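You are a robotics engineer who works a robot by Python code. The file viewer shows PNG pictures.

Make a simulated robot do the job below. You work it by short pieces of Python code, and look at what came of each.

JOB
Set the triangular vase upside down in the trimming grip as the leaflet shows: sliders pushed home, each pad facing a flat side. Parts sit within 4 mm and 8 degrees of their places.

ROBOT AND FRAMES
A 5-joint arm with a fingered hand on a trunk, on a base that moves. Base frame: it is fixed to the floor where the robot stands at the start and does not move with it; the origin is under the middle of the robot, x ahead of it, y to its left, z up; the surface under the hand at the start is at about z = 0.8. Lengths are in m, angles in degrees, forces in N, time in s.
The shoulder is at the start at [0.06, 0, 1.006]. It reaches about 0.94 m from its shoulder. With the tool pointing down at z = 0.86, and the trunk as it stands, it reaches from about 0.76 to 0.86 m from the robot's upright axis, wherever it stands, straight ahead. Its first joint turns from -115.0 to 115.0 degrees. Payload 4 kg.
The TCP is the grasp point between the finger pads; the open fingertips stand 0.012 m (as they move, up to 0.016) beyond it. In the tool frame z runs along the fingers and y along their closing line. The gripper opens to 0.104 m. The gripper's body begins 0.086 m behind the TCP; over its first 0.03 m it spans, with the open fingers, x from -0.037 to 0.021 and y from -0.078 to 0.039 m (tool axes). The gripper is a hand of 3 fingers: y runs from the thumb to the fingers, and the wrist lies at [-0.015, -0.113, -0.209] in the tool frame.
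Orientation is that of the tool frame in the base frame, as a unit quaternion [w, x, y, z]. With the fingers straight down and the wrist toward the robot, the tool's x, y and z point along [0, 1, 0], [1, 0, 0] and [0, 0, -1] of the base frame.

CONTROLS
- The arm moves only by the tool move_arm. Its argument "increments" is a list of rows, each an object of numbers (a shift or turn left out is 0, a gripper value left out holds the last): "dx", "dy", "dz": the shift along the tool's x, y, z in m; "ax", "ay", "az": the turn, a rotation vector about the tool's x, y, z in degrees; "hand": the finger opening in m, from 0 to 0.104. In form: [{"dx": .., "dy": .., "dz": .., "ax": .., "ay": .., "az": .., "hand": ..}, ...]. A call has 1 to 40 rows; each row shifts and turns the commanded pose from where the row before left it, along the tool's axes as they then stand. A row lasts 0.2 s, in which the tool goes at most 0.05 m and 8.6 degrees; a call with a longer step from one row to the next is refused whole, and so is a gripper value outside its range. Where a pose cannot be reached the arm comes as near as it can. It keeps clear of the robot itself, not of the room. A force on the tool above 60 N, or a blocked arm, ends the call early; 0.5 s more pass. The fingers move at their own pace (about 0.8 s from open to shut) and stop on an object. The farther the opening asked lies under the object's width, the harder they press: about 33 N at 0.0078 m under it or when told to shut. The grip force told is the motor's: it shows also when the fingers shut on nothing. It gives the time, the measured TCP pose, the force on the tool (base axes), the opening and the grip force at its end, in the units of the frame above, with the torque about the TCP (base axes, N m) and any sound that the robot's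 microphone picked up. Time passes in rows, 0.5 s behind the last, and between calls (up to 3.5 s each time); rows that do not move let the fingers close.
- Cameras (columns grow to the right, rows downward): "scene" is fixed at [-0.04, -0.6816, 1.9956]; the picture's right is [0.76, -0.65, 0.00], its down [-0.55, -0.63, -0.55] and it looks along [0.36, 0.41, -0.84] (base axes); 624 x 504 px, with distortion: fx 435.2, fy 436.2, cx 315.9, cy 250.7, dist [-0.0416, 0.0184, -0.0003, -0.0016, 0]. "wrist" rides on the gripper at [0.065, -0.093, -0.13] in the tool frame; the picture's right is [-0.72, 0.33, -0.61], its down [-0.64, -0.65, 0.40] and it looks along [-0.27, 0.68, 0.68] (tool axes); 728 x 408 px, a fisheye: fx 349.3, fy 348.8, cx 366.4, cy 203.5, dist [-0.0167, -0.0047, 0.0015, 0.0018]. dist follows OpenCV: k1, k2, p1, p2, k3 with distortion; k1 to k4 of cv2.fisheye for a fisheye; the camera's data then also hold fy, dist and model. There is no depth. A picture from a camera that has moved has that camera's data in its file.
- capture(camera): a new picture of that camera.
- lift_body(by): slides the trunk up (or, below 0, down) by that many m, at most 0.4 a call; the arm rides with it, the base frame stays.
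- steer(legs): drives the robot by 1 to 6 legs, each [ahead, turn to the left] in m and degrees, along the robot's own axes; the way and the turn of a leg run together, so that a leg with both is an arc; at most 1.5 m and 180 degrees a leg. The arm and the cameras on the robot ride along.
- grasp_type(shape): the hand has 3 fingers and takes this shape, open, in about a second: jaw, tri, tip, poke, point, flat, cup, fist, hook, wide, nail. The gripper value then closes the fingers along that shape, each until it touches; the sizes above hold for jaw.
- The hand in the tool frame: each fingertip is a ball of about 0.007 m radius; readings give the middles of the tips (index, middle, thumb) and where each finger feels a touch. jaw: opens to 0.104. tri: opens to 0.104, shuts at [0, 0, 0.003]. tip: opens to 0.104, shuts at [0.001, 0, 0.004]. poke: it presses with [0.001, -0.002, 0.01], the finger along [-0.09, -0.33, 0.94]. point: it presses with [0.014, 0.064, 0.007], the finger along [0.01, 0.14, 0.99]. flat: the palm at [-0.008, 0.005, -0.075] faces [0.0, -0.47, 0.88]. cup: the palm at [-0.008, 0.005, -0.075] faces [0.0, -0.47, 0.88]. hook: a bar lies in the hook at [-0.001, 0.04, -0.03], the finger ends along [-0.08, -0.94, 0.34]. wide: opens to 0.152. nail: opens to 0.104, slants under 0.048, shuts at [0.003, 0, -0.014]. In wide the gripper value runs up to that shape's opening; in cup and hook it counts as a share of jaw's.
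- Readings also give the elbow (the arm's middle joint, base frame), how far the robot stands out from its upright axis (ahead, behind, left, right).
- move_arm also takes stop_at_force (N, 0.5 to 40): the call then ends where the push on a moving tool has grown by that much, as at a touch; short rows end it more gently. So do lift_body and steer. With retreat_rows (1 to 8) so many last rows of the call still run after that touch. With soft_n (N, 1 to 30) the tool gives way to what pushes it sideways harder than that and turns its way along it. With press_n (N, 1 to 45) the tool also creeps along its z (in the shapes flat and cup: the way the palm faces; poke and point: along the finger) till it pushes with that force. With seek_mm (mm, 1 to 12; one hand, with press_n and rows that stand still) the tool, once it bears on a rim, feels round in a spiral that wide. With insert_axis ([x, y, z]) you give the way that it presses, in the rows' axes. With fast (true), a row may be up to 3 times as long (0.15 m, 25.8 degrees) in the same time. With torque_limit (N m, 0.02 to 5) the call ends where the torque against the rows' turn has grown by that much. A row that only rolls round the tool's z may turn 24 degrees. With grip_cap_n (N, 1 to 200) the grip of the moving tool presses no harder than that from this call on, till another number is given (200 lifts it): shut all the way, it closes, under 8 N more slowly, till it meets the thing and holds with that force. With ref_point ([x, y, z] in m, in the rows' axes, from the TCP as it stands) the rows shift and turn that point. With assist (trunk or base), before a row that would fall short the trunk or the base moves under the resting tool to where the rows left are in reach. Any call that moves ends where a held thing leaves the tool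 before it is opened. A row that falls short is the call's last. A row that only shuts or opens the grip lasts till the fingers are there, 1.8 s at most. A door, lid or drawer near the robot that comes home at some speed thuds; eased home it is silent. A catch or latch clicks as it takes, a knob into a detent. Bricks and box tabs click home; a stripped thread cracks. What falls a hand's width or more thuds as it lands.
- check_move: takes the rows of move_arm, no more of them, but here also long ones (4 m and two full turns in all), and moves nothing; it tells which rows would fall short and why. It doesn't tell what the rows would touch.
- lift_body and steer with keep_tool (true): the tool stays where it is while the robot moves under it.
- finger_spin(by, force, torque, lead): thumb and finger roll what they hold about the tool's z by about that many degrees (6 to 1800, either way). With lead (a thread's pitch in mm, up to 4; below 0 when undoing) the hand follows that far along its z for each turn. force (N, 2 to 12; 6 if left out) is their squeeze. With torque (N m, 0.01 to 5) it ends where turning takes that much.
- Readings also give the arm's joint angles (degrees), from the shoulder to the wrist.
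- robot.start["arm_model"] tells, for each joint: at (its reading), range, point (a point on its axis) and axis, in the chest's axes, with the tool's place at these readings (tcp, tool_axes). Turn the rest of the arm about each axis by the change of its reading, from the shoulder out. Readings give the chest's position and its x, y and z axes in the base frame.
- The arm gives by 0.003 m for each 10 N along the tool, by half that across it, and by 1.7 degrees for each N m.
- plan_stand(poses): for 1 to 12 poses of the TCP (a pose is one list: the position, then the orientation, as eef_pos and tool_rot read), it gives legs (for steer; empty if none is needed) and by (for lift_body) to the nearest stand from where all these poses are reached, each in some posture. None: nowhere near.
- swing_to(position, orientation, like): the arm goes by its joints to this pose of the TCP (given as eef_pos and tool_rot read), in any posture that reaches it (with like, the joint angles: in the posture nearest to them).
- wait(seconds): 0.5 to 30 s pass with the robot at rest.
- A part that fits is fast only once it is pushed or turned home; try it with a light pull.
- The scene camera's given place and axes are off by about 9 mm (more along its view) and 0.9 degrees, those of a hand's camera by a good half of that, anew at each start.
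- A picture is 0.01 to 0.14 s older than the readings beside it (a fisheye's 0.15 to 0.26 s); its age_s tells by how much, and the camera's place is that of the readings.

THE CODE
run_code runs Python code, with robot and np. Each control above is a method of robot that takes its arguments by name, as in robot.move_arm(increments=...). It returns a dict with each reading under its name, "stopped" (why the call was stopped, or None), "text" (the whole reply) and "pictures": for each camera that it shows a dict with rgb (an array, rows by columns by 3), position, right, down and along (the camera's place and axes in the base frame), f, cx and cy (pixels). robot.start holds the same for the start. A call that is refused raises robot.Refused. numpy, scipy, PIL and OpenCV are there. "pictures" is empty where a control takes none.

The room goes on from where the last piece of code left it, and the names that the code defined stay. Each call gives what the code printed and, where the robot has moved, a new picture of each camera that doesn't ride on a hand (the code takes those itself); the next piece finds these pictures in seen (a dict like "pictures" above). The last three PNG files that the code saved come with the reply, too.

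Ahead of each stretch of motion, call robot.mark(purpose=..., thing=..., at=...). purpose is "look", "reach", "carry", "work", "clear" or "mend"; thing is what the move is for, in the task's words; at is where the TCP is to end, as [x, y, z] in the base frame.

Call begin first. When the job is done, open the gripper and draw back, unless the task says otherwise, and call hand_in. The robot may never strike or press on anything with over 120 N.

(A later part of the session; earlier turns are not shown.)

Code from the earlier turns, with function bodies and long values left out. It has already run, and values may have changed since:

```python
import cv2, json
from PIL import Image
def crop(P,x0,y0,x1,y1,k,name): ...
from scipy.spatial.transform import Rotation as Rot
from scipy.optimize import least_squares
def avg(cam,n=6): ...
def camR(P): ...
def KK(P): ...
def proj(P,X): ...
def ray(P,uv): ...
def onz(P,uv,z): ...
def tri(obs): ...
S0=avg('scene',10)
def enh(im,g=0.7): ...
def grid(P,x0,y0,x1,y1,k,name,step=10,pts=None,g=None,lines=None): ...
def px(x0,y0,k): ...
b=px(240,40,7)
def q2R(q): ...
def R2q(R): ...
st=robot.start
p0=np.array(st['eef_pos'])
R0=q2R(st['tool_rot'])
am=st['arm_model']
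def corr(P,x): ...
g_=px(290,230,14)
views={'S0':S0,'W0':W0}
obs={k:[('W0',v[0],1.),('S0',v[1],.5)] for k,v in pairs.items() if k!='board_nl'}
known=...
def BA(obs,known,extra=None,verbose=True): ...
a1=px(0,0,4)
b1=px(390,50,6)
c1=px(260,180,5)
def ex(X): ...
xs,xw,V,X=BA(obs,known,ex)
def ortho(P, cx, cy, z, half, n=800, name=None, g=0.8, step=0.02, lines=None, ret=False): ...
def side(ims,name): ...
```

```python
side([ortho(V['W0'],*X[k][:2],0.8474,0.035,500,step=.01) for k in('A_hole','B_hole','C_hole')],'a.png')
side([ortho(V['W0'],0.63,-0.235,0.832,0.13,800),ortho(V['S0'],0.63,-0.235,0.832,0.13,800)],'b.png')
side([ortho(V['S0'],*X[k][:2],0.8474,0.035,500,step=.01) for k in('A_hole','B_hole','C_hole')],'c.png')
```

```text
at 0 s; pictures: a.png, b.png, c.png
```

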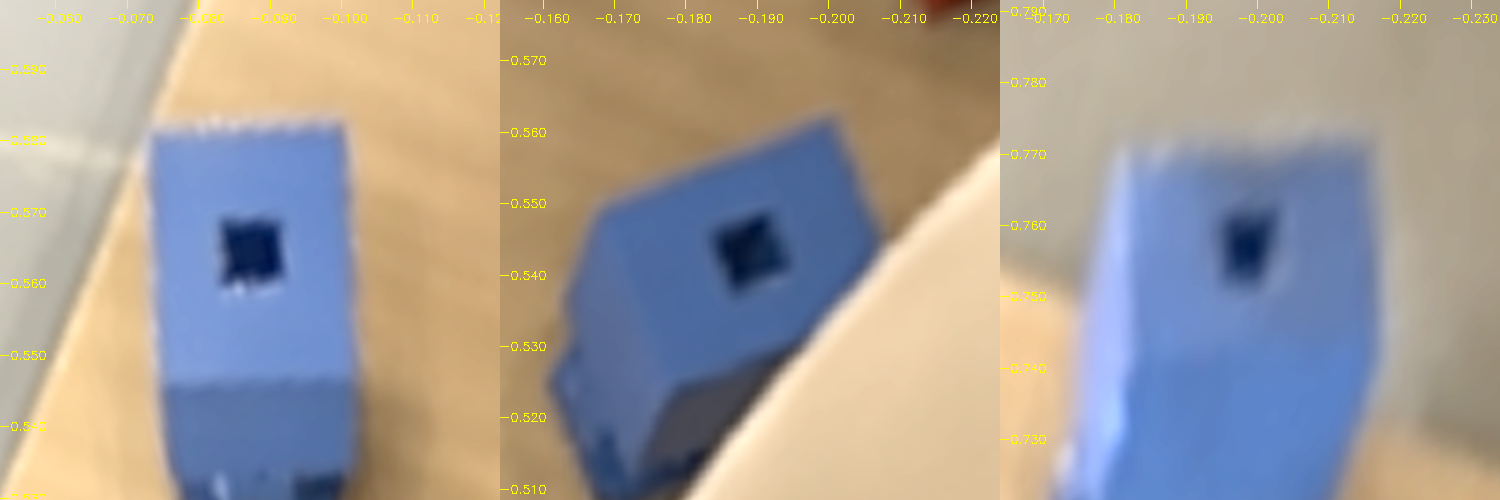

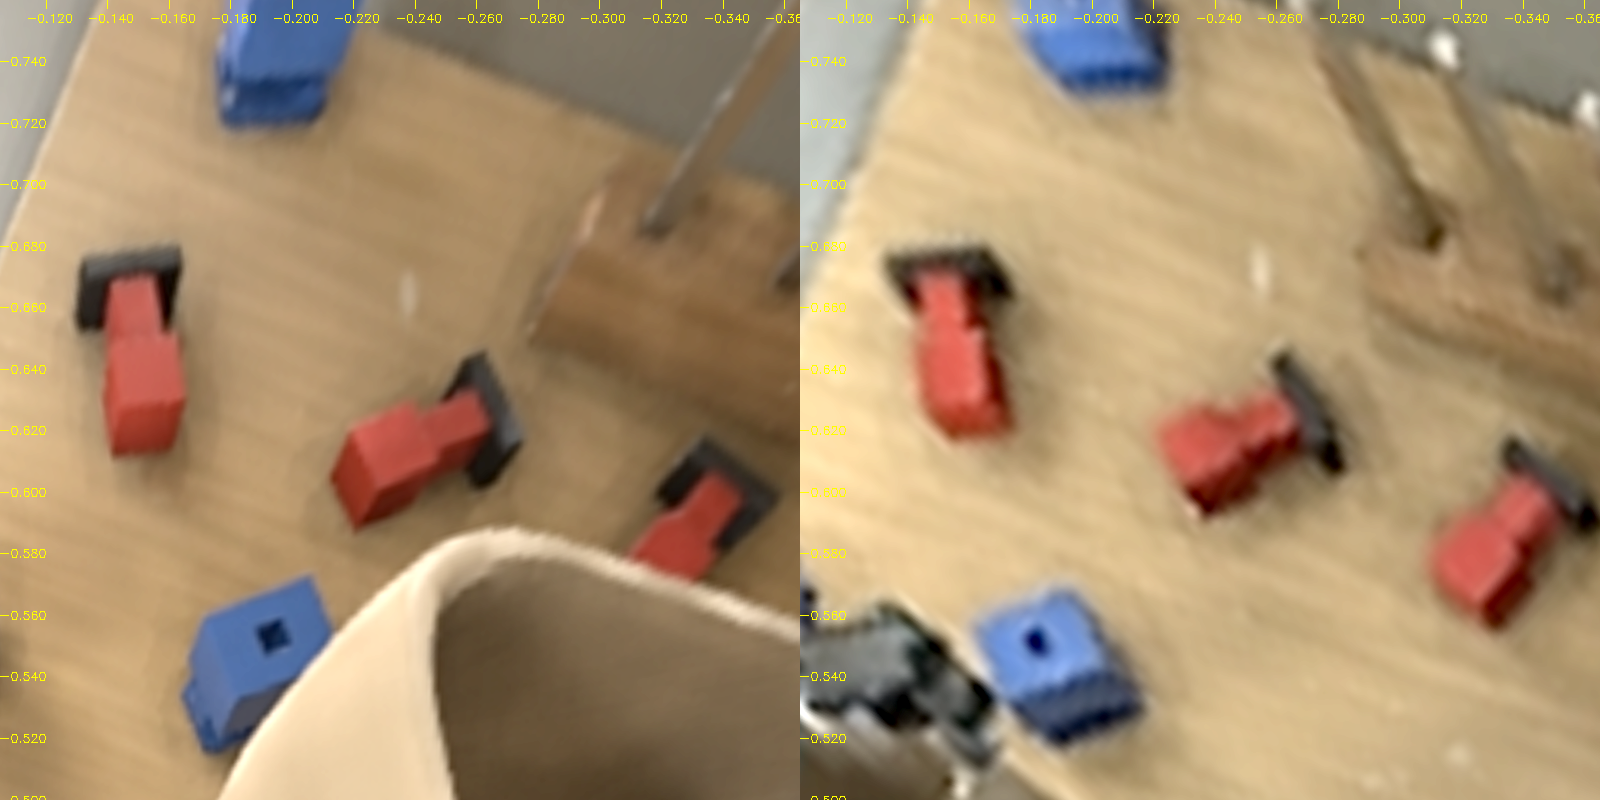

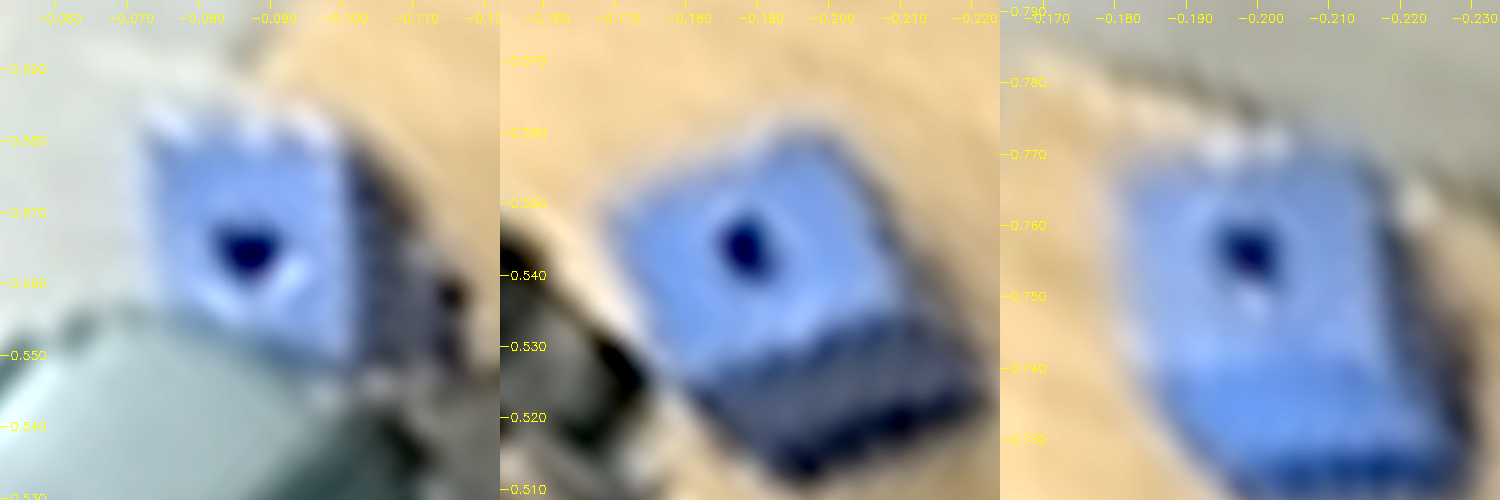

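```python
Sx=V['S0']
U=np.array([np.cos(np.radians(-21.3)),np.sin(np.radians(-21.3)),0]); Vv=np.array([-U[1],U[0],0])
def uv_(p): p=np.atleast_2d(p); return np.c_[p@U,p@Vv,p[:,2]]
print('table edge',uv_(onz(Sx,[(270.5,240),(365,503),(421,195.5)],0.80)))
print('leg foot',uv_(onz(Sx,[(271,270)],0.0)))
for z in (.3,.35,.4,.45): print(z,uv_(onz(Sx,[(257,236),(180,251),(250,175)],z)))
for z in (.4,.6,.8,.9): print('right',z,uv_(onz(Sx,[(237,469),(148,502),(246,503)],z)))
def circ(c,r,z,n=36): t=np.linspace(0,2*np.pi,n+1); return np.c_[c[0]+r*np.cos(t),c[1]+r*np.sin(t),np.full(n+1,z)]
def rect(x0,x1,y0,y1,z): return np.array([[x0,y0,z],[x1,y0,z],[x1,y1,z],[x0,y1,z],[x0,y0,z]])
grid(Sx,30,200,320,480,4,'a.png',g=0.7,step=20,lines=[circ((0,0),.286,.2),circ((0,0),.326,.0),rect(-.05,.17,-.15,.15,.85)])
grid(V['W0'],0,280,320,408,4,'b.png',g=0.7,step=20,lines=[circ((0,0),.286,.2),rect(-.05,.17,-.15,.15,.85)])
grid(Sx,0,60,300,300,4,'c.png',g=0.9,step=20)
```

```text
table edge [[ 0.3585  0.202   0.8   ]
 [ 0.3455 -0.6197  0.8   ]
 [ 0.9288  0.2006  0.8   ]]
leg foot [[ 0.4003  0.5802 -0.    ]]
0.3 [[ 0.3649  0.6023  0.3   ]
 [-0.0003  0.6456  0.3   ]
 [ 0.4399  1.0015  0.3   ]]
0.35 [[0.3605 0.5654 0.35  ]
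 [0.006  0.6075 0.35  ]
 [0.4332 0.9529 0.35  ]]
0.4 [[0.356  0.5286 0.4   ]
 [0.0123 0.5694 0.4   ]
 [0.4265 0.9043 0.4   ]]
0.45 [[0.3515 0.4918 0.45  ]
 [0.0186 0.5313 0.45  ]
 [0.4199 0.8557 0.45  ]]
right 0.4 [[ 0.0288 -0.37    0.4   ]
 [-0.2666 -0.3662  0.4   ]
 [ 0.0306 -0.477   0.4   ]]
right 0.6 [[ 0.0519 -0.4049  0.6   ]
 [-0.2065 -0.4016  0.6   ]
 [ 0.0535 -0.4985  0.6   ]]
right 0.8 [[ 0.075  -0.4398  0.8   ]
 [-0.1465 -0.437   0.8   ]
 [ 0.0764 -0.52    0.8   ]]
right 0.9 [[ 0.0866 -0.4572  0.9   ]
 [-0.1164 -0.4547  0.9   ]
 [ 0.0878 -0.5308  0.9   ]]
at 0 s; pictures: a.png, b.png, c.png
```

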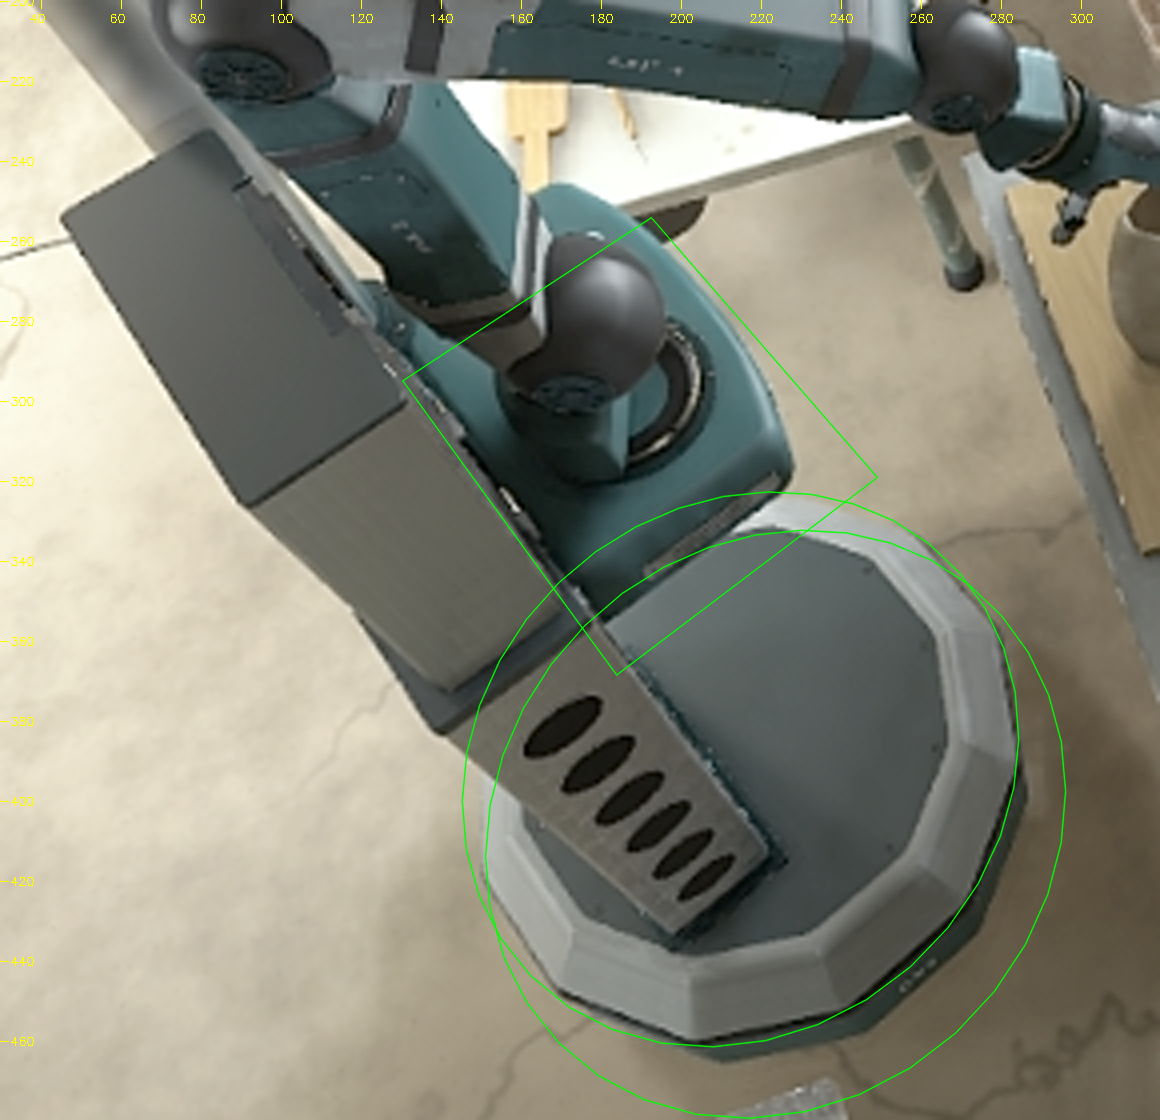

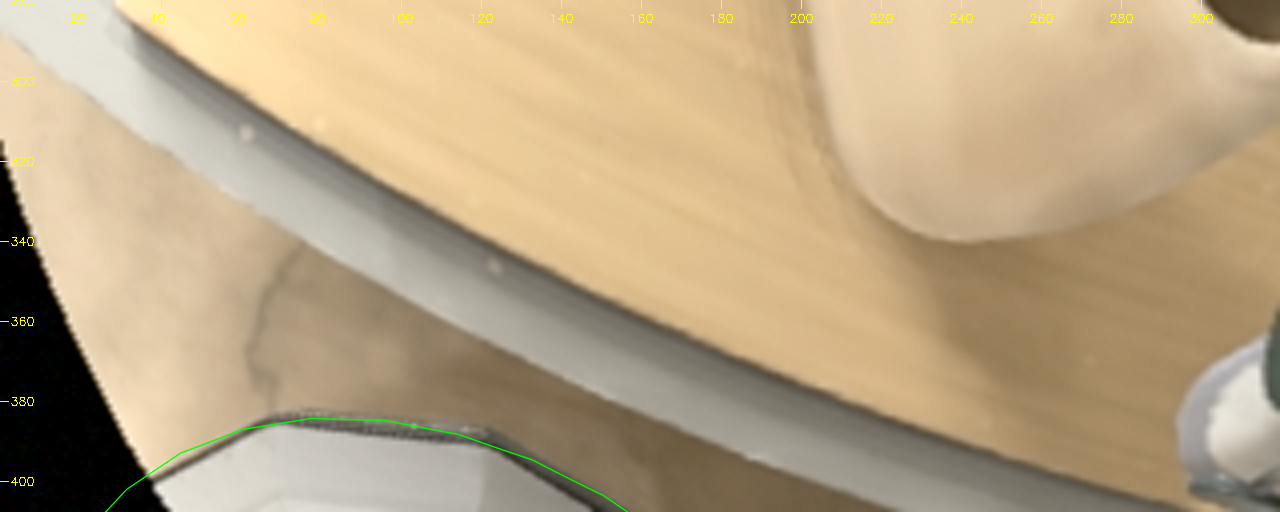

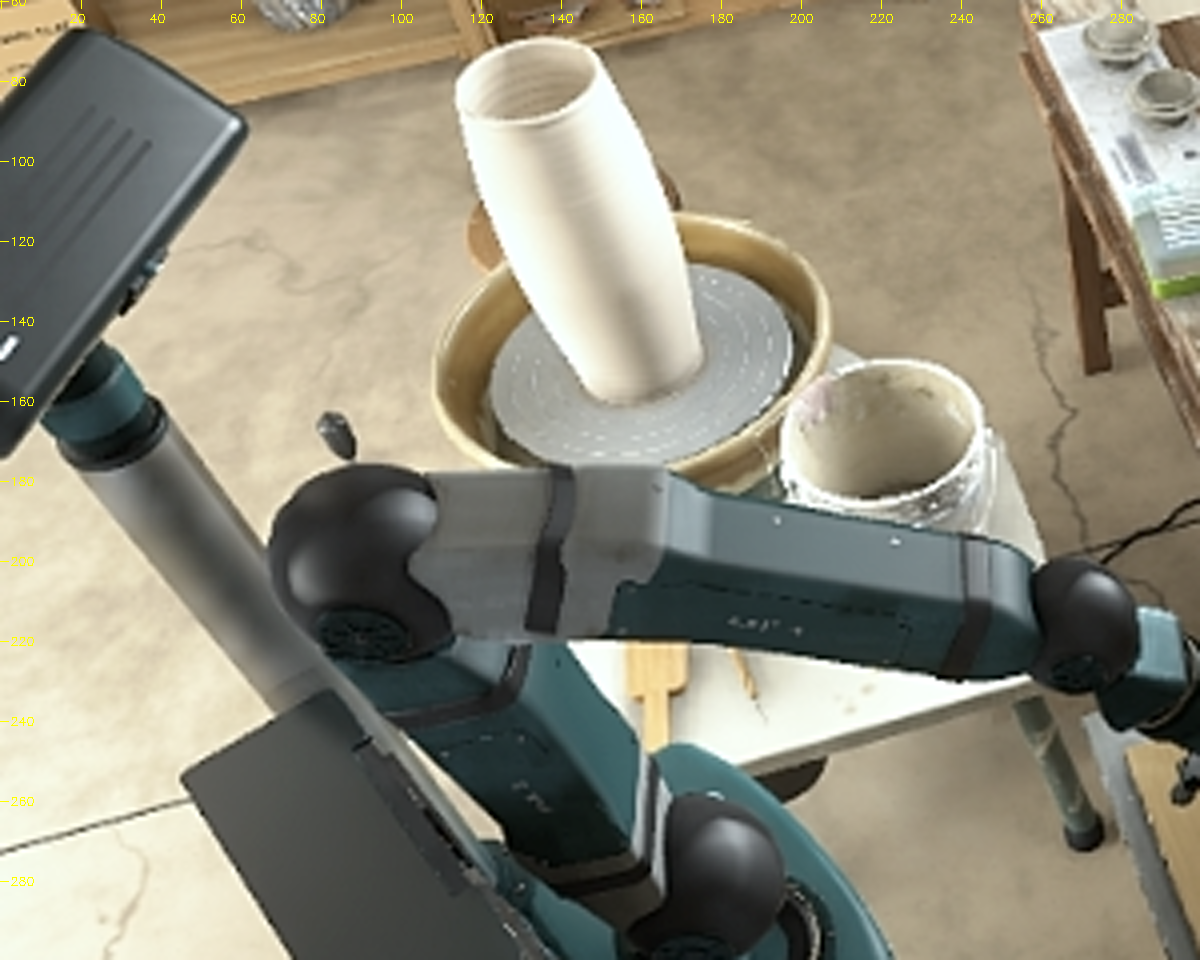

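```python
# rounded-triangle section through its support function
def sect(n=72,k1=0.24,k2=0.0):
    pass
def tri_outline(rin,rc,yaw,bul=0.0,n=90):
    # inradius rin, circumradius rc, hull of three circles, sides bulged a little
    dd=2*(rc-rin); rr=rc-dd
    t=np.linspace(0,2*np.pi,n,endpoint=False)+1e-6; k=np.round(t/(2*np.pi/3))*(2*np.pi/3)
    p=np.c_[dd*np.cos(k)+rr*np.cos(t),dd*np.sin(k)+rr*np.sin(t)]
    c,s_=np.cos(yaw),np.sin(yaw); return p@np.array([[c,s_],[-s_,c]])
def supp(rin,rc,yaw,t,m):
    tt=(t-yaw+np.pi/3)%(2*np.pi/3)-np.pi/3
    dd=2*(rc-rin); rr=rc-dd
    h1=dd*np.cos(tt)+rr; h2=(rc+rin)/2+(rc-rin)/2*np.cos(3*tt)
    return (1-m)*h1+m*h2
aw=px(180,140,5)
inner=np.array([aw(*p) for p in [(484,200),(485,250),(497,320),(515,400),(535,490),(555,590),(578,670),(610,725),(660,752),(710,756),(760,738),(820,680),(900,580),(960,500),(982,440),(975,380),(940,325),(880,283),(800,235),(720,190),(650,148),(590,127),(530,135),(497,160)]])
Pm=onz(V['W0'],inner,1.001)[:,:2]
ts=np.linspace(0,2*np.pi,360,endpoint=False); NN=np.c_[np.cos(ts),np.sin(ts)]
def sd2(P,c,rin,rc,yaw,m): return ((P-c)@NN.T-supp(rin,rc,yaw,ts,m)).max(1)
sol=least_squares(lambda x:sd2(Pm,x[:2],*x[2:]),[.425,-.192,.024,.04,.7,.2],x_scale=[.001]*4+[.03,.1]); print(sol.x,np.degrees(sol.x[4]),np.round(sol.fun*1e3,1)); vin=sol.x
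silW=np.array([aw(*p) for p in [(440,110),(380,143),(300,213),(220,300),(160,395),(118,490),(101,580),(100,660),(110,760),(130,850),(165,925),(220,978),(300,1002),(380,995),(480,968),(580,922),(680,857),(760,797),(850,700),(940,590),(1000,510),(1020,430),(1000,365),(930,295),(800,217),(660,133),(590,98),(520,86),(470,96)]])
silS=np.array([g_(*p) for p in [(280,335),(255,420),(240,520),(243,620),(265,720),(310,795),(360,848),(430,872),(510,882),(590,870),(645,805),(695,715),(722,610),(724,540),(712,440)]])
ZB=0.811; HV=0.19
def vprof(x,f): return np.polyval(np.polyfit([0,.3,.6,1.],[x[0],x[1],x[2],1.],3),f)
def vase_sd(x,P):
    f=np.clip((P[:,2]-ZB)/HV,0,1); s=vprof(x[5:8],f)
    dd=((P[:,:2]-x[:2])@NN[::2].T-s[:,None]*supp(x[2],x[3],x[4],ts[::2],vin[5])[None]).max(1)
    return np.maximum(dd,np.abs(P[:,2]-ZB-HV/2)-HV/2)
def silres(x,views_sil):
    r=[]
    for P,uv in views_sil:
        for dr in ray(P,uv):
            t0=(np.r_[x[:2],.9]-P['position'])@dr
            Q=P['position']+np.outer(np.linspace(t0-.13,t0+.13,260),dr); r.append(vase_sd(x,Q).min())
    return np.r_[r,(x[:2]-vin[:2])*2,(x[4]-vin[4])*.05]
sol=least_squares(silres,np.r_[vin[:2],.028,.044,vin[4],.8,1.15,1.25],args=([(V['W0'],silW),(V['S0'],silS)],),x_scale=[.001]*4+[.03]*4,diff_step=1e-3); vx=sol.x
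print(vx,np.degrees(vx[4]),np.round(sol.fun*1e3,1))
for f in np.linspace(0,1,11): print(round(f,1),vprof(vx[5:8],f)*vx[2:4])
def T2B(p,R,pts): return np.array(pts)@R.T+p
hp=[[-.015,-.113,-.209],[-.015,-.059,-.137],[-.005,.025,-.08],[-.011,.058,-.04],[-.011,.059,.004]]
th=[[-.005,-.035,-.105],[0,-.06,-.05],[0,-.06,.002]]
gr=[[[-.03,y,-.24],[-.03,y,0.02]] for y in np.arange(-.15,.11,.05)]+[[[-.03,-.15,z],[-.03,.1,z]] for z in np.arange(-.25,.01,.05)]
grid(Sx,245,185,360,285,10,'a.png',g=0.6,lines=[T2B(p0,R0,hp),T2B(p0,R0,th)])
grid(V['W0'],260,80,728,408,3,'b.png',g=0.8,step=20,lines=[T2B(p0,R0,hp[1:]),T2B(p0,R0,th),T2B(p0,R0,np.array(hp[2:])+[.017,0,0])])
```

```text
[ 0.4236 -0.1953  0.0268  0.0388  0.7112  0.0179] 40.748264976047366 [-1.  -0.7 -0.5 -0.5 -0.4  0.   0.5  1.6  1.3  0.8  0.5  0.5 -0.4 -1.5
 -2.  -0.7  0.3  0.6  0.9  0.8  1.   0.1 -0.6 -0.6]
[ 0.4228 -0.1945  0.0307  0.0451  0.7163  0.7955  1.117   1.2238] 41.040611225911015 [ 0.6  1.1  0.2 -0.2 -0.5 -0.1 -0.3 -0.5  0.6  0.5 -0.4  1.2  1.4  0.4
  0.2  0.2  0.2  0.3  0.2 -0.3 -0.8 -0.5 -0.1  0.3  0.2  0.5  0.4  0.
  0.4 -0.7 -0.8 -0.6 -0.1  1.1  0.1 -0.4  1.5  1.6 -0.6 -2.  -1.  -0.1
 -0.2 -0.5 -1.7  1.6  0.3]
0.0 [0.0244 0.0359]
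0.1 [0.0284 0.0417]
0.2 [0.0317 0.0466]
0.3 [0.0343 0.0504]
0.4 [0.0362 0.0531]
0.5 [0.0373 0.0547]
0.6 [0.0376 0.0552]
0.7 [0.0371 0.0545]
0.8 [0.0358 0.0526]
0.9 [0.0337 0.0495]
1.0 [0.0307 0.0451]
at 0 s; pictures: a.png, b.png
```

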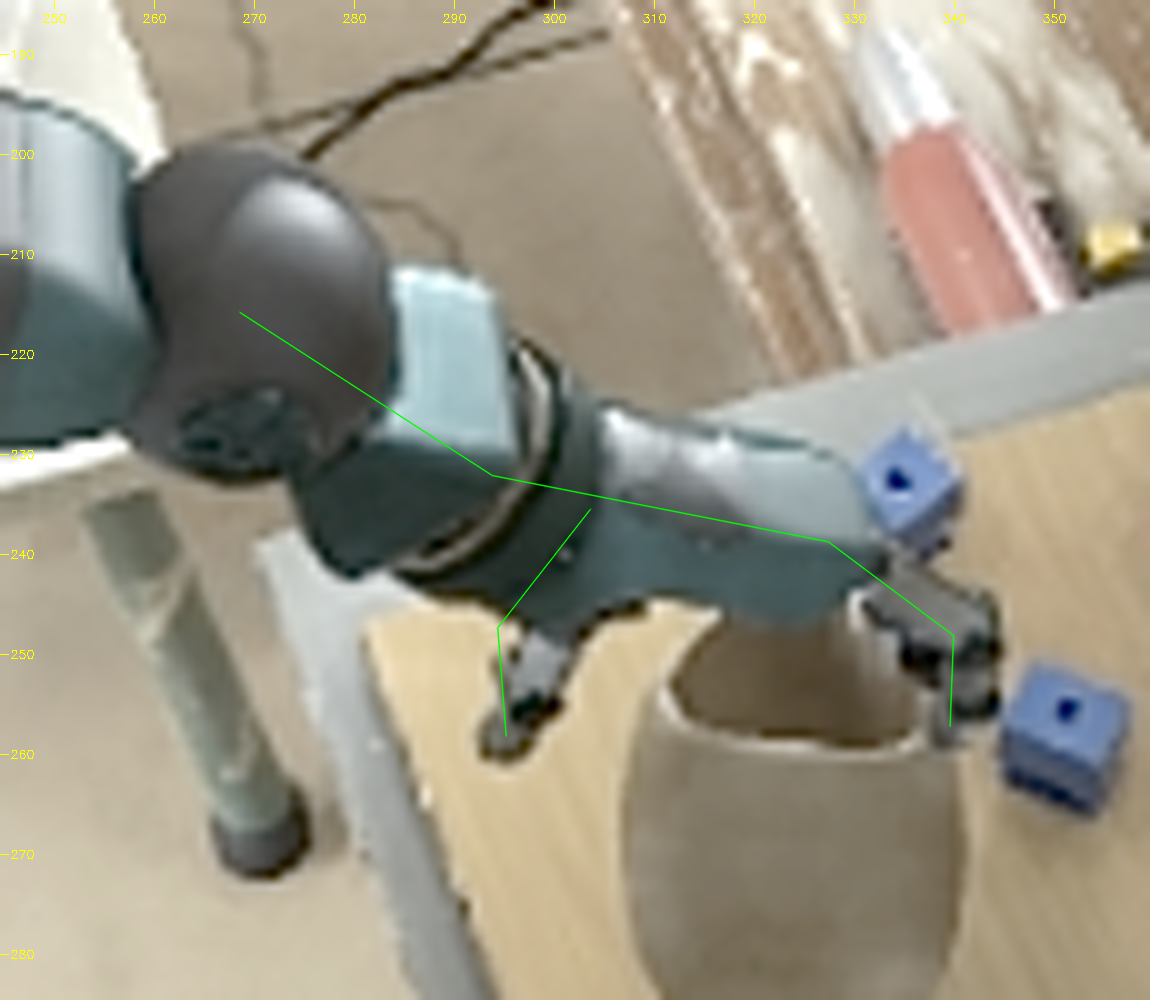

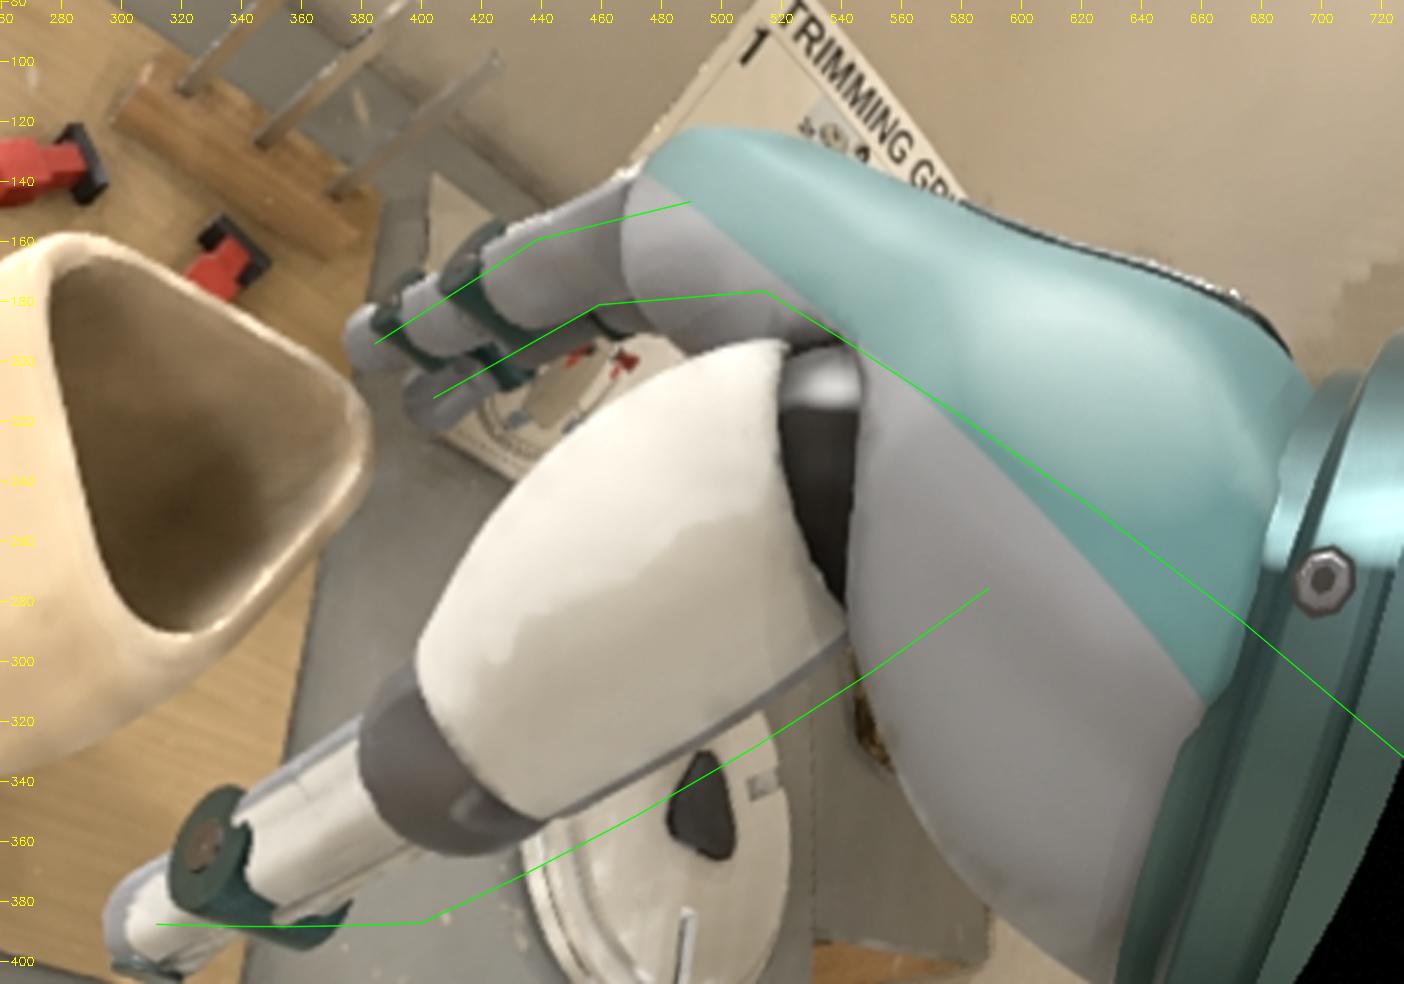

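```python
def toolplane(P,p,R,x,n=800,y0=-.16,z0=-.24,L=.28,g=.7,lines=None):
    t=(np.arange(n)+.5)/n*L
    ZZ,YY=np.meshgrid(z0+t,y0+t,indexing='ij')
    uv=proj(P,T2B(p,R,np.c_[np.full(n*n,x),YY.ravel(),ZZ.ravel()])).astype(np.float32).reshape(n,n,2)
    im=np.ascontiguousarray(enh(cv2.remap(P['rgb'],uv[...,0],uv[...,1],cv2.INTER_CUBIC),g))
    for y in np.arange(np.ceil(y0/.02)*.02,y0+L,.02):
        u=int((y-y0)/L*n); cv2.putText(im,'%d'%round(y*1e3),(u-10,14),0,.4,(255,255,0),1)
        for z in np.arange(np.ceil(z0/.02)*.02,z0+L,.02):
            v=int((z-z0)/L*n); cv2.circle(im,(u,v),1,(255,255,0),-1); cv2.putText(im,'%d'%round(z*1e3),(2,v+4),0,.4,(255,255,0),1)
    if lines is not None:
        for Ln in lines:
            q=np.array(Ln); cv2.polylines(im,[np.round(np.c_[(q[:,0]-y0)/L*n,(q[:,1]-z0)/L*n]).astype(np.int32)],False,(0,255,0),1,cv2.LINE_AA)
    return im
side([toolplane(V['W0'],p0,R0,0.002,y0=-.1,z0=-.15,L=.19),toolplane(V['W0'],p0,R0,0.012,y0=-.1,z0=-.15,L=.19)],'a.png')
```

```text
at 0 s; pictures: a.png
```

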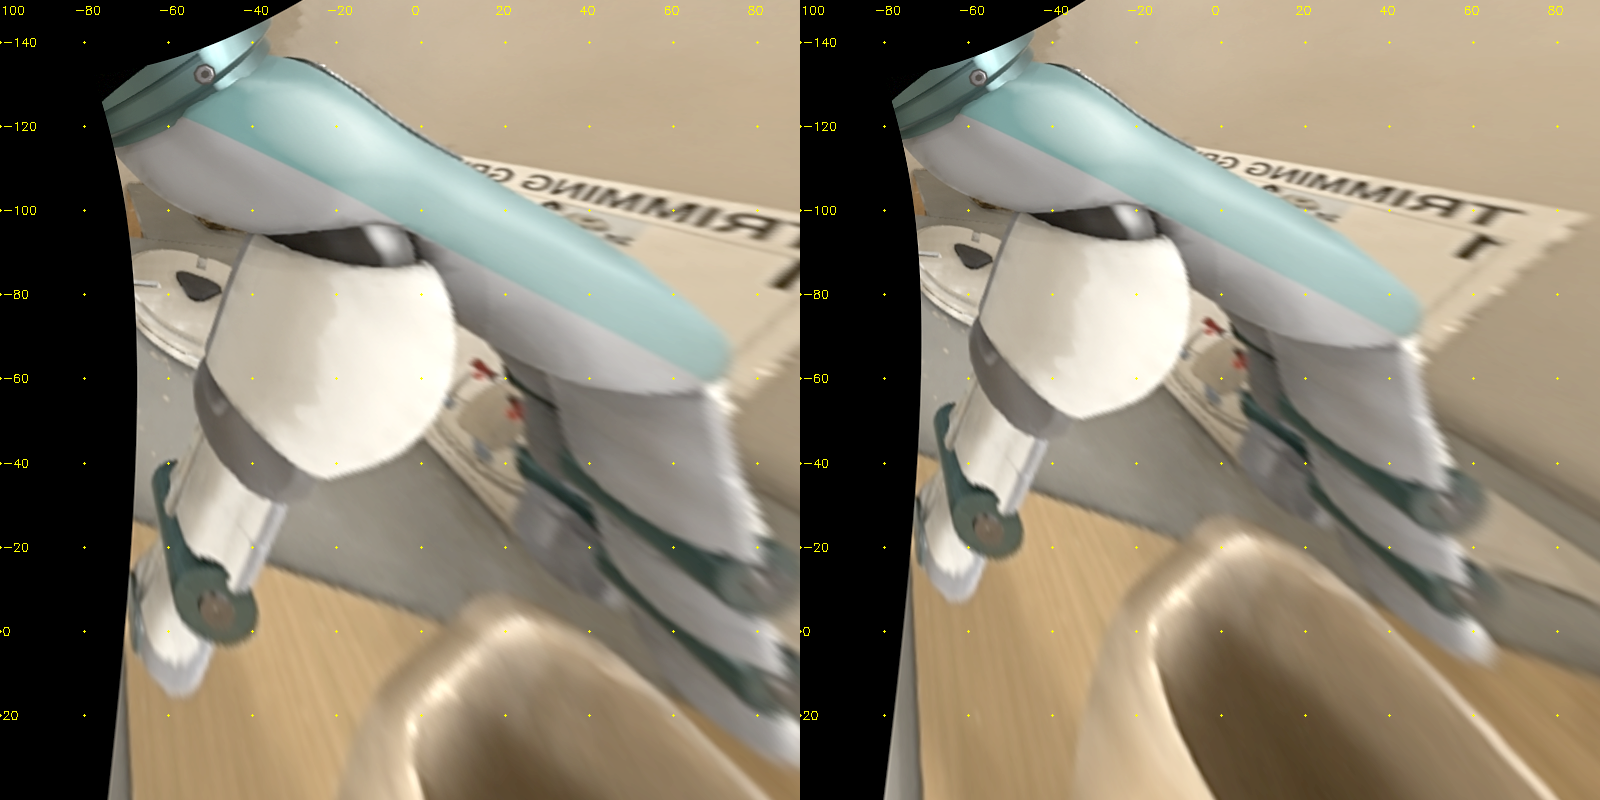

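```python
def Rz(a): return Rot.from_euler('z',a,degrees=True).as_matrix()
def Ry(a): return Rot.from_euler('y',a,degrees=True).as_matrix()
def Rx(a): return Rot.from_euler('x',a,degrees=True).as_matrix()
def hv(a): return np.array([np.cos(np.radians(a)),np.sin(np.radians(a)),0])
Zv=np.array([0,0,1.])
Ta=np.array(am['tool_axes']).T; u_,_,vt=np.linalg.svd(Ta); Ta=u_@vt
e0=np.degrees(np.arcsin(-am['axis'][6][2]))
ROFF=(Rz(-am['at'][0])@Ry(e0)@Rx(am['at'][6])).T@Ta
WT=Ta.T@(np.array(am['point'][5])-np.array(am['tcp']))
RT=ROFF.T@[1,0,0]
P_=np.array(am['point']); L1=np.linalg.norm(P_[3]-P_[1]); L2=np.linalg.norm(P_[5]-P_[3])
el1=np.degrees(np.arctan2((P_[3]-P_[1])[2],(P_[3]-P_[1])@hv(-am['at'][0]))); el2=np.degrees(np.arctan2((P_[5]-P_[3])[2],(P_[5]-P_[3])@hv(-am['at'][0])))
print(WT,RT,L1,L2,el1,el2,e0)
def shoulder(st):
    return np.array(st['chest position'])+np.array(st['chest axes']).T@[.06,0,0]
def pose(S,p,e,rho):
    M=Ry(e)@Rx(rho)@ROFF; l=(M@-WT)[1]; dd=np.array(p)[:2]-S[:2]
    h=np.degrees(np.arctan2(dd[1],dd[0])-np.arcsin(l/np.hypot(*dd)))
    return Rz(h)@M,h
def unpose(S,p,R):
    w=p+R@WT-S; h=np.degrees(np.arctan2(w[1],w[0])); M=Rz(-h)@R@ROFF.T
    r=M[:,0]; e=np.degrees(np.arctan2(-r[2],r[0])); off=np.degrees(np.arcsin(r[1]))
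    M2=Ry(-e)@M; rho=np.degrees(np.arctan2(M2[2,1]-M2[1,2],M2[1,1]+M2[2,2]))
    return h,e,rho,off
def joints(S,p,R,hd=0):
    h,e,rho,off=unpose(S,p,R); w=p+R@WT-S; dd=np.hypot(w[0],w[1]); D=np.hypot(dd,w[2])
    if D>L1+L2: return None
    a1=np.degrees(np.arctan2(w[2],dd)+np.arccos(np.clip((L1*L1+D*D-L2*L2)/(2*L1*D),-1,1))); bend=180-np.degrees(np.arccos(np.clip((L1*L1+L2*L2-D*D)/(2*L1*L2),-1,1)))
    j2=am['at'][1]+el1-a1; j4=am['at'][3]+bend-(el1-el2); j6=am['at'][5]+(e+(a1-bend))-(e0+el2)
    return np.array([hd-h,j2,j4,j6,rho]),S+L1*(np.cos(np.radians(a1))*hv(h)+np.sin(np.radians(a1))*Zv)
print(joints(shoulder(st),p0,R0),unpose(shoulder(st),p0,R0))
def hand_caps(w):
    # capsules in the tool frame (a, b, radius) for opening w
    k=(0.104-w)/0.104; yt=w/2+.007; C=[]
    C.append((WT,WT+.085*RT,.043)); 
    for x in(-.016,.001): C.append(([x,-.055,-.13],[x,.024,-.082],.019))
    for x in(.006,-.011):
        kn=[x,.028,-.076]; pip=[x,.052-.018*k,-.040+.008*k]; dip=[x,.5*(yt+.052-.018*k)+.002,-.015+.003*k]; tp=[x,yt,.004]
        C+=[(kn,pip,.0095),(pip,dip,.009),(dip,tp,.0072)]
    mc=[0,-.045+.02*k,-.052+.003*k]; ip=[0,-.054+.04*k,-.02]
    C+=[([0,-.028,-.092],mc,.015),(mc,ip,.0095),(ip,[0,-yt,.002],.0075)]
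    C.append(([.065,-.093,-.13],[.02,-.075,-.15],.018))
    return C
def hand_pts(w):
    Pn=[];Rr=[]
    for a_,b_,r in hand_caps(w):
        n=max(2,int(np.linalg.norm(np.subtract(a_,b_))/(r*.6))+2); Pn.append(np.linspace(a_,b_,n)); Rr.append(np.full(n,r))
    return np.concatenate(Pn),np.concatenate(Rr)
ts2=ts[::4]; NN2=NN[::4]
def vase_dist(P,c,yaw,z0,inv):
    f=np.clip((P[:,2]-z0)/HV,0,1); f=1-f if inv else f; s=vprof(vx[5:8],f)
    dd=((P[:,:2]-c[:2])@NN2.T-s[:,None]*supp(vx[2],vx[3],np.radians(yaw),ts2,0.02)[None]).max(1)
    dz=np.abs(P[:,2]-z0-HV/2)-HV/2
    return np.where((dd>0)&(dz>0),np.hypot(dd,dz),np.maximum(dd,dz))
def rows_from(p,R,poses,hands=None):
    rows=[]
    for i,(q,Q) in enumerate(poses):
        dd=R.T@(q-p); rv=np.degrees(Rot.from_matrix(R.T@Q).as_rotvec())
        r=dict(zip(['dx','dy','dz','ax','ay','az'],[float(v) for v in np.r_[dd,rv]]))
        if hands is not None and hands[i] is not None: r['hand']=float(hands[i])
        rows.append(r); p,R=q,Q
    return rows
from scipy.interpolate import PchipInterpolator
def path(S,wps,vmax=.04,wmax=7.,ease=True):
    # wps: rows of x,y,z,e,rho,hand -> smooth poses on the arm's reachable set
    wps=np.array(wps,float)
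    seg=[max(np.linalg.norm(b_[:3]-a_[:3])/vmax,np.hypot(*(b_[3:5]-a_[3:5]))/wmax,1e-3) for a_,b_ in zip(wps[:-1],wps[1:])]
    f=PchipInterpolator(np.r_[0,np.cumsum(seg)],wps); tt=np.linspace(0,sum(seg),400); Q=f(tt)
    Rs=Rot.from_matrix([pose(S,q[:3],q[3],q[4])[0] for q in Q])
    ds=np.maximum(np.linalg.norm(np.diff(Q[:,:3],axis=0),axis=1)/vmax,np.degrees((Rs[:-1].inv()*Rs[1:]).magnitude())/wmax)+1e-9
    cs=np.r_[0,np.cumsum(ds)]; n=int(np.ceil(cs[-1]))
    wgt=np.ones(n+2) if ease else np.ones(max(n,1))
    if ease:
        wgt[0]=wgt[-1]=.4
        if n>2: wgt=np.r_[.35,.75,np.ones(n-2),.75,.35]
    ss=np.cumsum(wgt)/wgt.sum()*cs[-1]; Q=f(np.interp(ss,cs,tt))
    return [(q[:3],pose(S,q[:3],q[3],q[4])[0]) for q in Q],[float(q[5]) for q in Q]
vc=np.r_[vx[:2],0.]; vyaw=41.
S=shoulder(st)+[0,0,.05]
pg=np.r_[vc[:2],.892]
for i in range(3):
    Rg,h=pose(S,pg,0,90); pg=np.r_[vc[:2],.892]-Rg@[0,-.0085,-.003]
print(pg,Rg,h,joints(S,pg,Rg))
zt=Rg[:,2]
wps=[np.r_[p0+[0,0,.05],53,0.5,.152],np.r_[pg[:2]-.005*zt[:2],1.05,36,75,.152],np.r_[pg[:2]-.012*zt[:2],.97,28,90,.152],np.r_[pg[:2]-.012*zt[:2],.90,4,90,.152]]
ps,hs=path(S,wps)
HP,HR=hand_pts(.15)
for q,Q in ps:
    print(q,joints(S,q,Q)[0].round(0),round((vase_dist(T2B(q,Q,HP),vc,vyaw,ZB,False)-HR).min(),4))
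```

```text
[-0.015  -0.1135 -0.2093] [-0.0001  0.6019  0.7986] 0.341390773161783 0.35664764123711795 101.36217893177269 -18.35336499844963 52.996619399460826
(array([ 33.5645, -17.5373, 132.024 ,  28.6084,   0.702 ]), array([0.0044, 0.0363, 1.3417])) (np.float64(-33.56447240993241), np.float64(53.091703405705225), np.float64(0.7020397117681435), np.float64(-0.14038287915561298))
[ 0.4263 -0.2028  0.892 ] [[-0.      0.0569  0.9984]
 [ 0.0001 -0.9984  0.0569]
 [ 1.      0.0001  0.    ]] -33.7390915570045 (array([  33.7396,   56.7339,  149.4141, -116.1447,   90.    ]), array([ 0.3129, -0.1696,  1.2118]))
[ 0.3913 -0.2011  1.0694] [ 34. -17. 132.  28.   3.] 0.0614
[ 0.3959 -0.2012  1.0693] [ 34. -17. 132.  28.   8.] 0.0629
[ 0.4014 -0.2014  1.069 ] [ 34. -17. 132.  27.  14.] 0.0638
[ 0.4061 -0.2016  1.0685] [ 34. -17. 133.  25.  21.] 0.0642
[ 0.4101 -0.2018  1.0677] [ 34. -17. 134.  23.  27.] 0.0639
[ 0.4133 -0.2019  1.0666] [ 34. -17. 135.  21.  33.] 0.063
[ 0.4159 -0.2021  1.0652] [ 34. -18. 137.  18.  40.] 0.0614
[ 0.4179 -0.2023  1.0635] [ 34. -18. 139.  15.  46.] 0.0591
[ 0.4193 -0.2025  1.0614] [ 34. -18. 141.  11.  52.] 0.0561
[ 0.4203 -0.2026  1.0589] [ 35. -19. 143.   7.  58.] 0.0526
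[ 0.4209 -0.2028  1.056 ] [ 35. -19. 146.   3.  65.] 0.0485
[ 0.4212 -0.203   1.0526] [ 35. -19. 148.  -2.  71.] 0.0442
[ 0.421  -0.2031  1.0465] [ 35. -18. 151.  -8.  77.] 0.039
[ 0.4184 -0.2033  1.0226] [ 35. -14. 155. -18.  83.] 0.0324
[ 0.4151 -0.2034  0.9871] [ 35.  -4. 159. -35.  89.] 0.0178
[ 0.4143 -0.2035  0.9522] [ 35.  11. 161. -58.  90.] 0.0078
[ 0.4143 -0.2035  0.929 ] [ 35.  27. 161. -79.  90.] 0.0065
[ 0.4143 -0.2035  0.9127] [ 35.  40. 158. -97.  90.] 0.0074
[ 0.4143 -0.2035  0.9035] [  35.   48.  155. -107.   90.] 0.0086
[ 0.4143 -0.2035  0.9   ] [  35.   52.  154. -111.   90.] 0.0091
at 0 s; pictures: none, as the robot has not moved
```

```python
DC=np.array([.321,-.608,0]); ZD=.828; SL={1:32.,2:152.,3:-88.}
def jok(S,p,R,hd=None,m=3):
    J=joints(S,p,R,0 if hd is None else hd)
    if J is None: return False
    j=J[0]; return (-18+m<j[1]<155) and (14+m<j[2]<147-m) and abs(j[3])<115-m and abs(j[4])<172-m and (hd is None or abs(j[0])<112-m)
HPc={}
def clear_vase(p,R,w):
    k=round(w,3)
    if k not in HPc: HPc[k]=hand_pts(w)
    HP,HR=HPc[k]; Q=T2B(p,R,HP)
    return (vase_dist(Q,DC,92.,ZD,True)-HR).min()
def R_from(yh,phi,beta):
    # y heading yh, tilt phi about y (positive: fingers point toward +x side), beta: y dips below level
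    y=hv(yh); z=-Zv; x=np.cross(y,z); R=np.c_[x,y,z]
    return R@Rx(beta)@Ry(phi)
def hreq(R):
    r=R@RT; return np.degrees(np.arctan2(r[1],r[0])),np.degrees(np.arcsin(-r[2]))
print(R_from(0,0,10)[:,1],hreq(R_from(0,0,10)),hreq(R_from(0,20,0)))
for k,nm,yh,w in [(1,'across',-58,.028),(2,'across',-118,.028),(2,'along',-28,.036),(3,'along',-88,.036)]:
    for beta in (0,10,20):
        for phi in (-40,-30,-20,-10,0,10,20,30,40,50):
            R=R_from(yh,phi,beta); h,e=hreq(R)
            if not -97<h<-48: continue
            print(k,nm,beta,phi,'h %.0f e %.0f'%(h,e),[round(1e3*clear_vase(DC+r*hv(SL[k])+[0,0,.845],R,w+.012)) for r in(.115,.1,.0765)])
```

```text
[ 0.9848  0.     -0.1736] (np.float64(-0.006465097949149672), np.float64(62.997267357475394)) (np.float64(24.406220677579157), np.float64(48.63045225268675))
1 across 0 -30 h -92 e 44 [63, 48, 24]
1 across 0 -20 h -82 e 49 [63, 48, 24]
1 across 0 -10 h -71 e 52 [57, 42, 19]
1 across 0 0 h -58 e 53 [34, 21, 1]
1 across 10 -20 h -89 e 58 [63, 48, 25]
1 across 10 -10 h -75 e 62 [53, 39, 15]
1 across 10 0 h -58 e 63 [29, 14, -9]
1 across 20 -10 h -83 e 71 [53, 38, 15]
1 across 20 0 h -58 e 73 [29, 14, -10]
2 across 0 20 h -94 e 49 [68, 53, 29]
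2 across 0 30 h -84 e 44 [67, 52, 29]
2 across 0 40 h -78 e 38 [67, 52, 29]
2 across 0 50 h -73 e 31 [67, 52, 29]
2 across 10 20 h -87 e 58 [64, 51, 30]
2 across 10 30 h -78 e 52 [68, 53, 29]
2 across 10 40 h -71 e 45 [68, 53, 29]
2 across 10 50 h -67 e 38 [68, 53, 29]
2 across 20 10 h -93 e 71 [32, 17, -3]
2 across 20 20 h -77 e 66 [56, 42, 19]
2 across 20 30 h -67 e 59 [69, 54, 30]
2 across 20 40 h -63 e 51 [68, 53, 30]
2 across 20 50 h -61 e 43 [69, 54, 30]
2 along 0 -40 h -68 e 38 [26, 11, -12]
2 along 0 -30 h -62 e 44 [26, 11, -12]
2 along 0 -20 h -52 e 49 [26, 11, -12]
2 along 10 -40 h -75 e 45 [22, 7, -17]
2 along 10 -30 h -68 e 52 [21, 6, -17]
2 along 10 -20 h -59 e 58 [21, 6, -18]
2 along 20 -40 h -83 e 51 [12, -3, -24]
2 along 20 -30 h -79 e 59 [9, -6, -30]
2 along 20 -20 h -69 e 66 [8, -7, -31]
2 along 20 -10 h -53 e 71 [7, -8, -31]
3 along 0 0 h -88 e 53 [-39, -46, -60]
3 along 0 10 h -75 e 52 [-27, -36, -46]
3 along 0 20 h -64 e 49 [-26, -37, -41]
3 along 0 30 h -54 e 44 [-26, -41, -32]
3 along 10 0 h -88 e 63 [-5, -18, -38]
3 along 10 10 h -71 e 62 [-2, -14, -30]
3 along 10 20 h -57 e 58 [3, -12, -33]
3 along 20 0 h -88 e 73 [28, 14, -7]
3 along 20 10 h -63 e 71 [29, 16, -5]
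at 0 s; pictures: none, as the robot has not moved
```

```python
LOG=[]
def upd(r,show=True):
    global cur,P,R,S,HD
    cur=r; P=np.array(r['eef_pos']); R=q2R(r['tool_rot']); S=shoulder(r); HD=r['robot x, y, heading'][2]; LOG.append({k:v for k,v in r.items() if k!='pictures'})
    if show:
        print('t',r['clock'],'stop',r['stopped'],'P',P,'herho',np.round(unpose(S,P,R),1),'S',S,'base',r['robot x, y, heading'])
        print('  F',r['wrist_force'],'T',r['torque'],'gap',r['finger_gap'],'grip',r['finger_force'],'J',r['joint angles'])
        known_=('clock','eef_pos','tool_rot','wrist_force','torque','finger_gap','finger_force','shape','fingertips','joint angles','elbow','trunk travel','robot x','stands out','chest')
        for l in r['text'].split('\n'):
            if not l.startswith(known_): print('  |',l)
    return r
robot.mark(purpose='reach',thing='triangular vase',at=[0.425,-0.203,0.892])
upd(robot.lift_body(by=0.06))
upd(robot.steer(legs=[[0,-72],[-0.16,0]],keep_tool=True));
```

```text
t 1.3 stop None P [ 0.3884 -0.2012  1.0791] herho [-33.8  53.    0.3   0.1] S [ 0.0609 -0.0005  1.0653] base [0.0007, 0.0015, 0.1]
  F [-0.5, 0.0, 0.6] T [0.0, 0.0, -0.02] gap 0.1036 grip 0.1 J [33.7, -17.6, 0.0, 132.1, 0.0, 28.6, 0.6]
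t 2.9 stop None P [ 0.3893 -0.2002  1.0793] herho [-33.3  53.    0.7   0.1] S [ 0.0609 -0.0035  1.0652] base [-0.0003, -0.0022, -2.7]
  F [0.7, 0.7, 0.0] T [0.0, 0.01, 0.0] gap 0.1036 grip 0.0 J [30.6, -17.8, 0.0, 132.2, 0.0, 28.5, 0.7]
  | cut short: leg 1
at 3 s; pictures: scene
```

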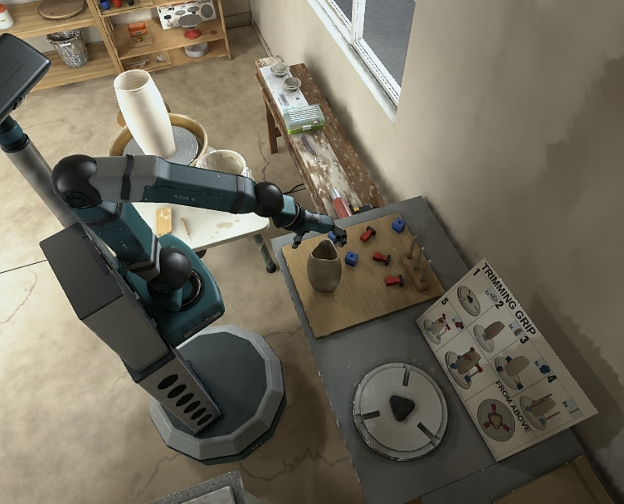

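```python
VW={}
def look(name,n=5):
    Wp=avg('wrist',n); Wp['P']=P.copy(); Wp['R']=R.copy(); Wp['tips']=np.array(cur['fingertips']); views[name]=Wp; return Wp
def looks(name,n=8):
    Sp=avg('scene',n); Sp['P']=P.copy(); Sp['R']=R.copy(); Sp['tips']=np.array(cur['fingertips']); VW[name]=Sp; return corr(Sp,xs)
W1=look('W1'); S1=looks('S1')
L=[]
for off in ([0,0,0],[0,.07,.01],[-.03,.07,-.08]):
    q=P+R@off; L.append([Rz(-a_)@q for a_ in np.linspace(0,70,15)])
grid(S1,100,200,480,504,3,'a.png',step=20,lines=L,g=.8)
crop(enh(W1['rgb']),0,0,728,408,2,'b.png')
```

```text
at 3 s; pictures: a.png, b.png
```

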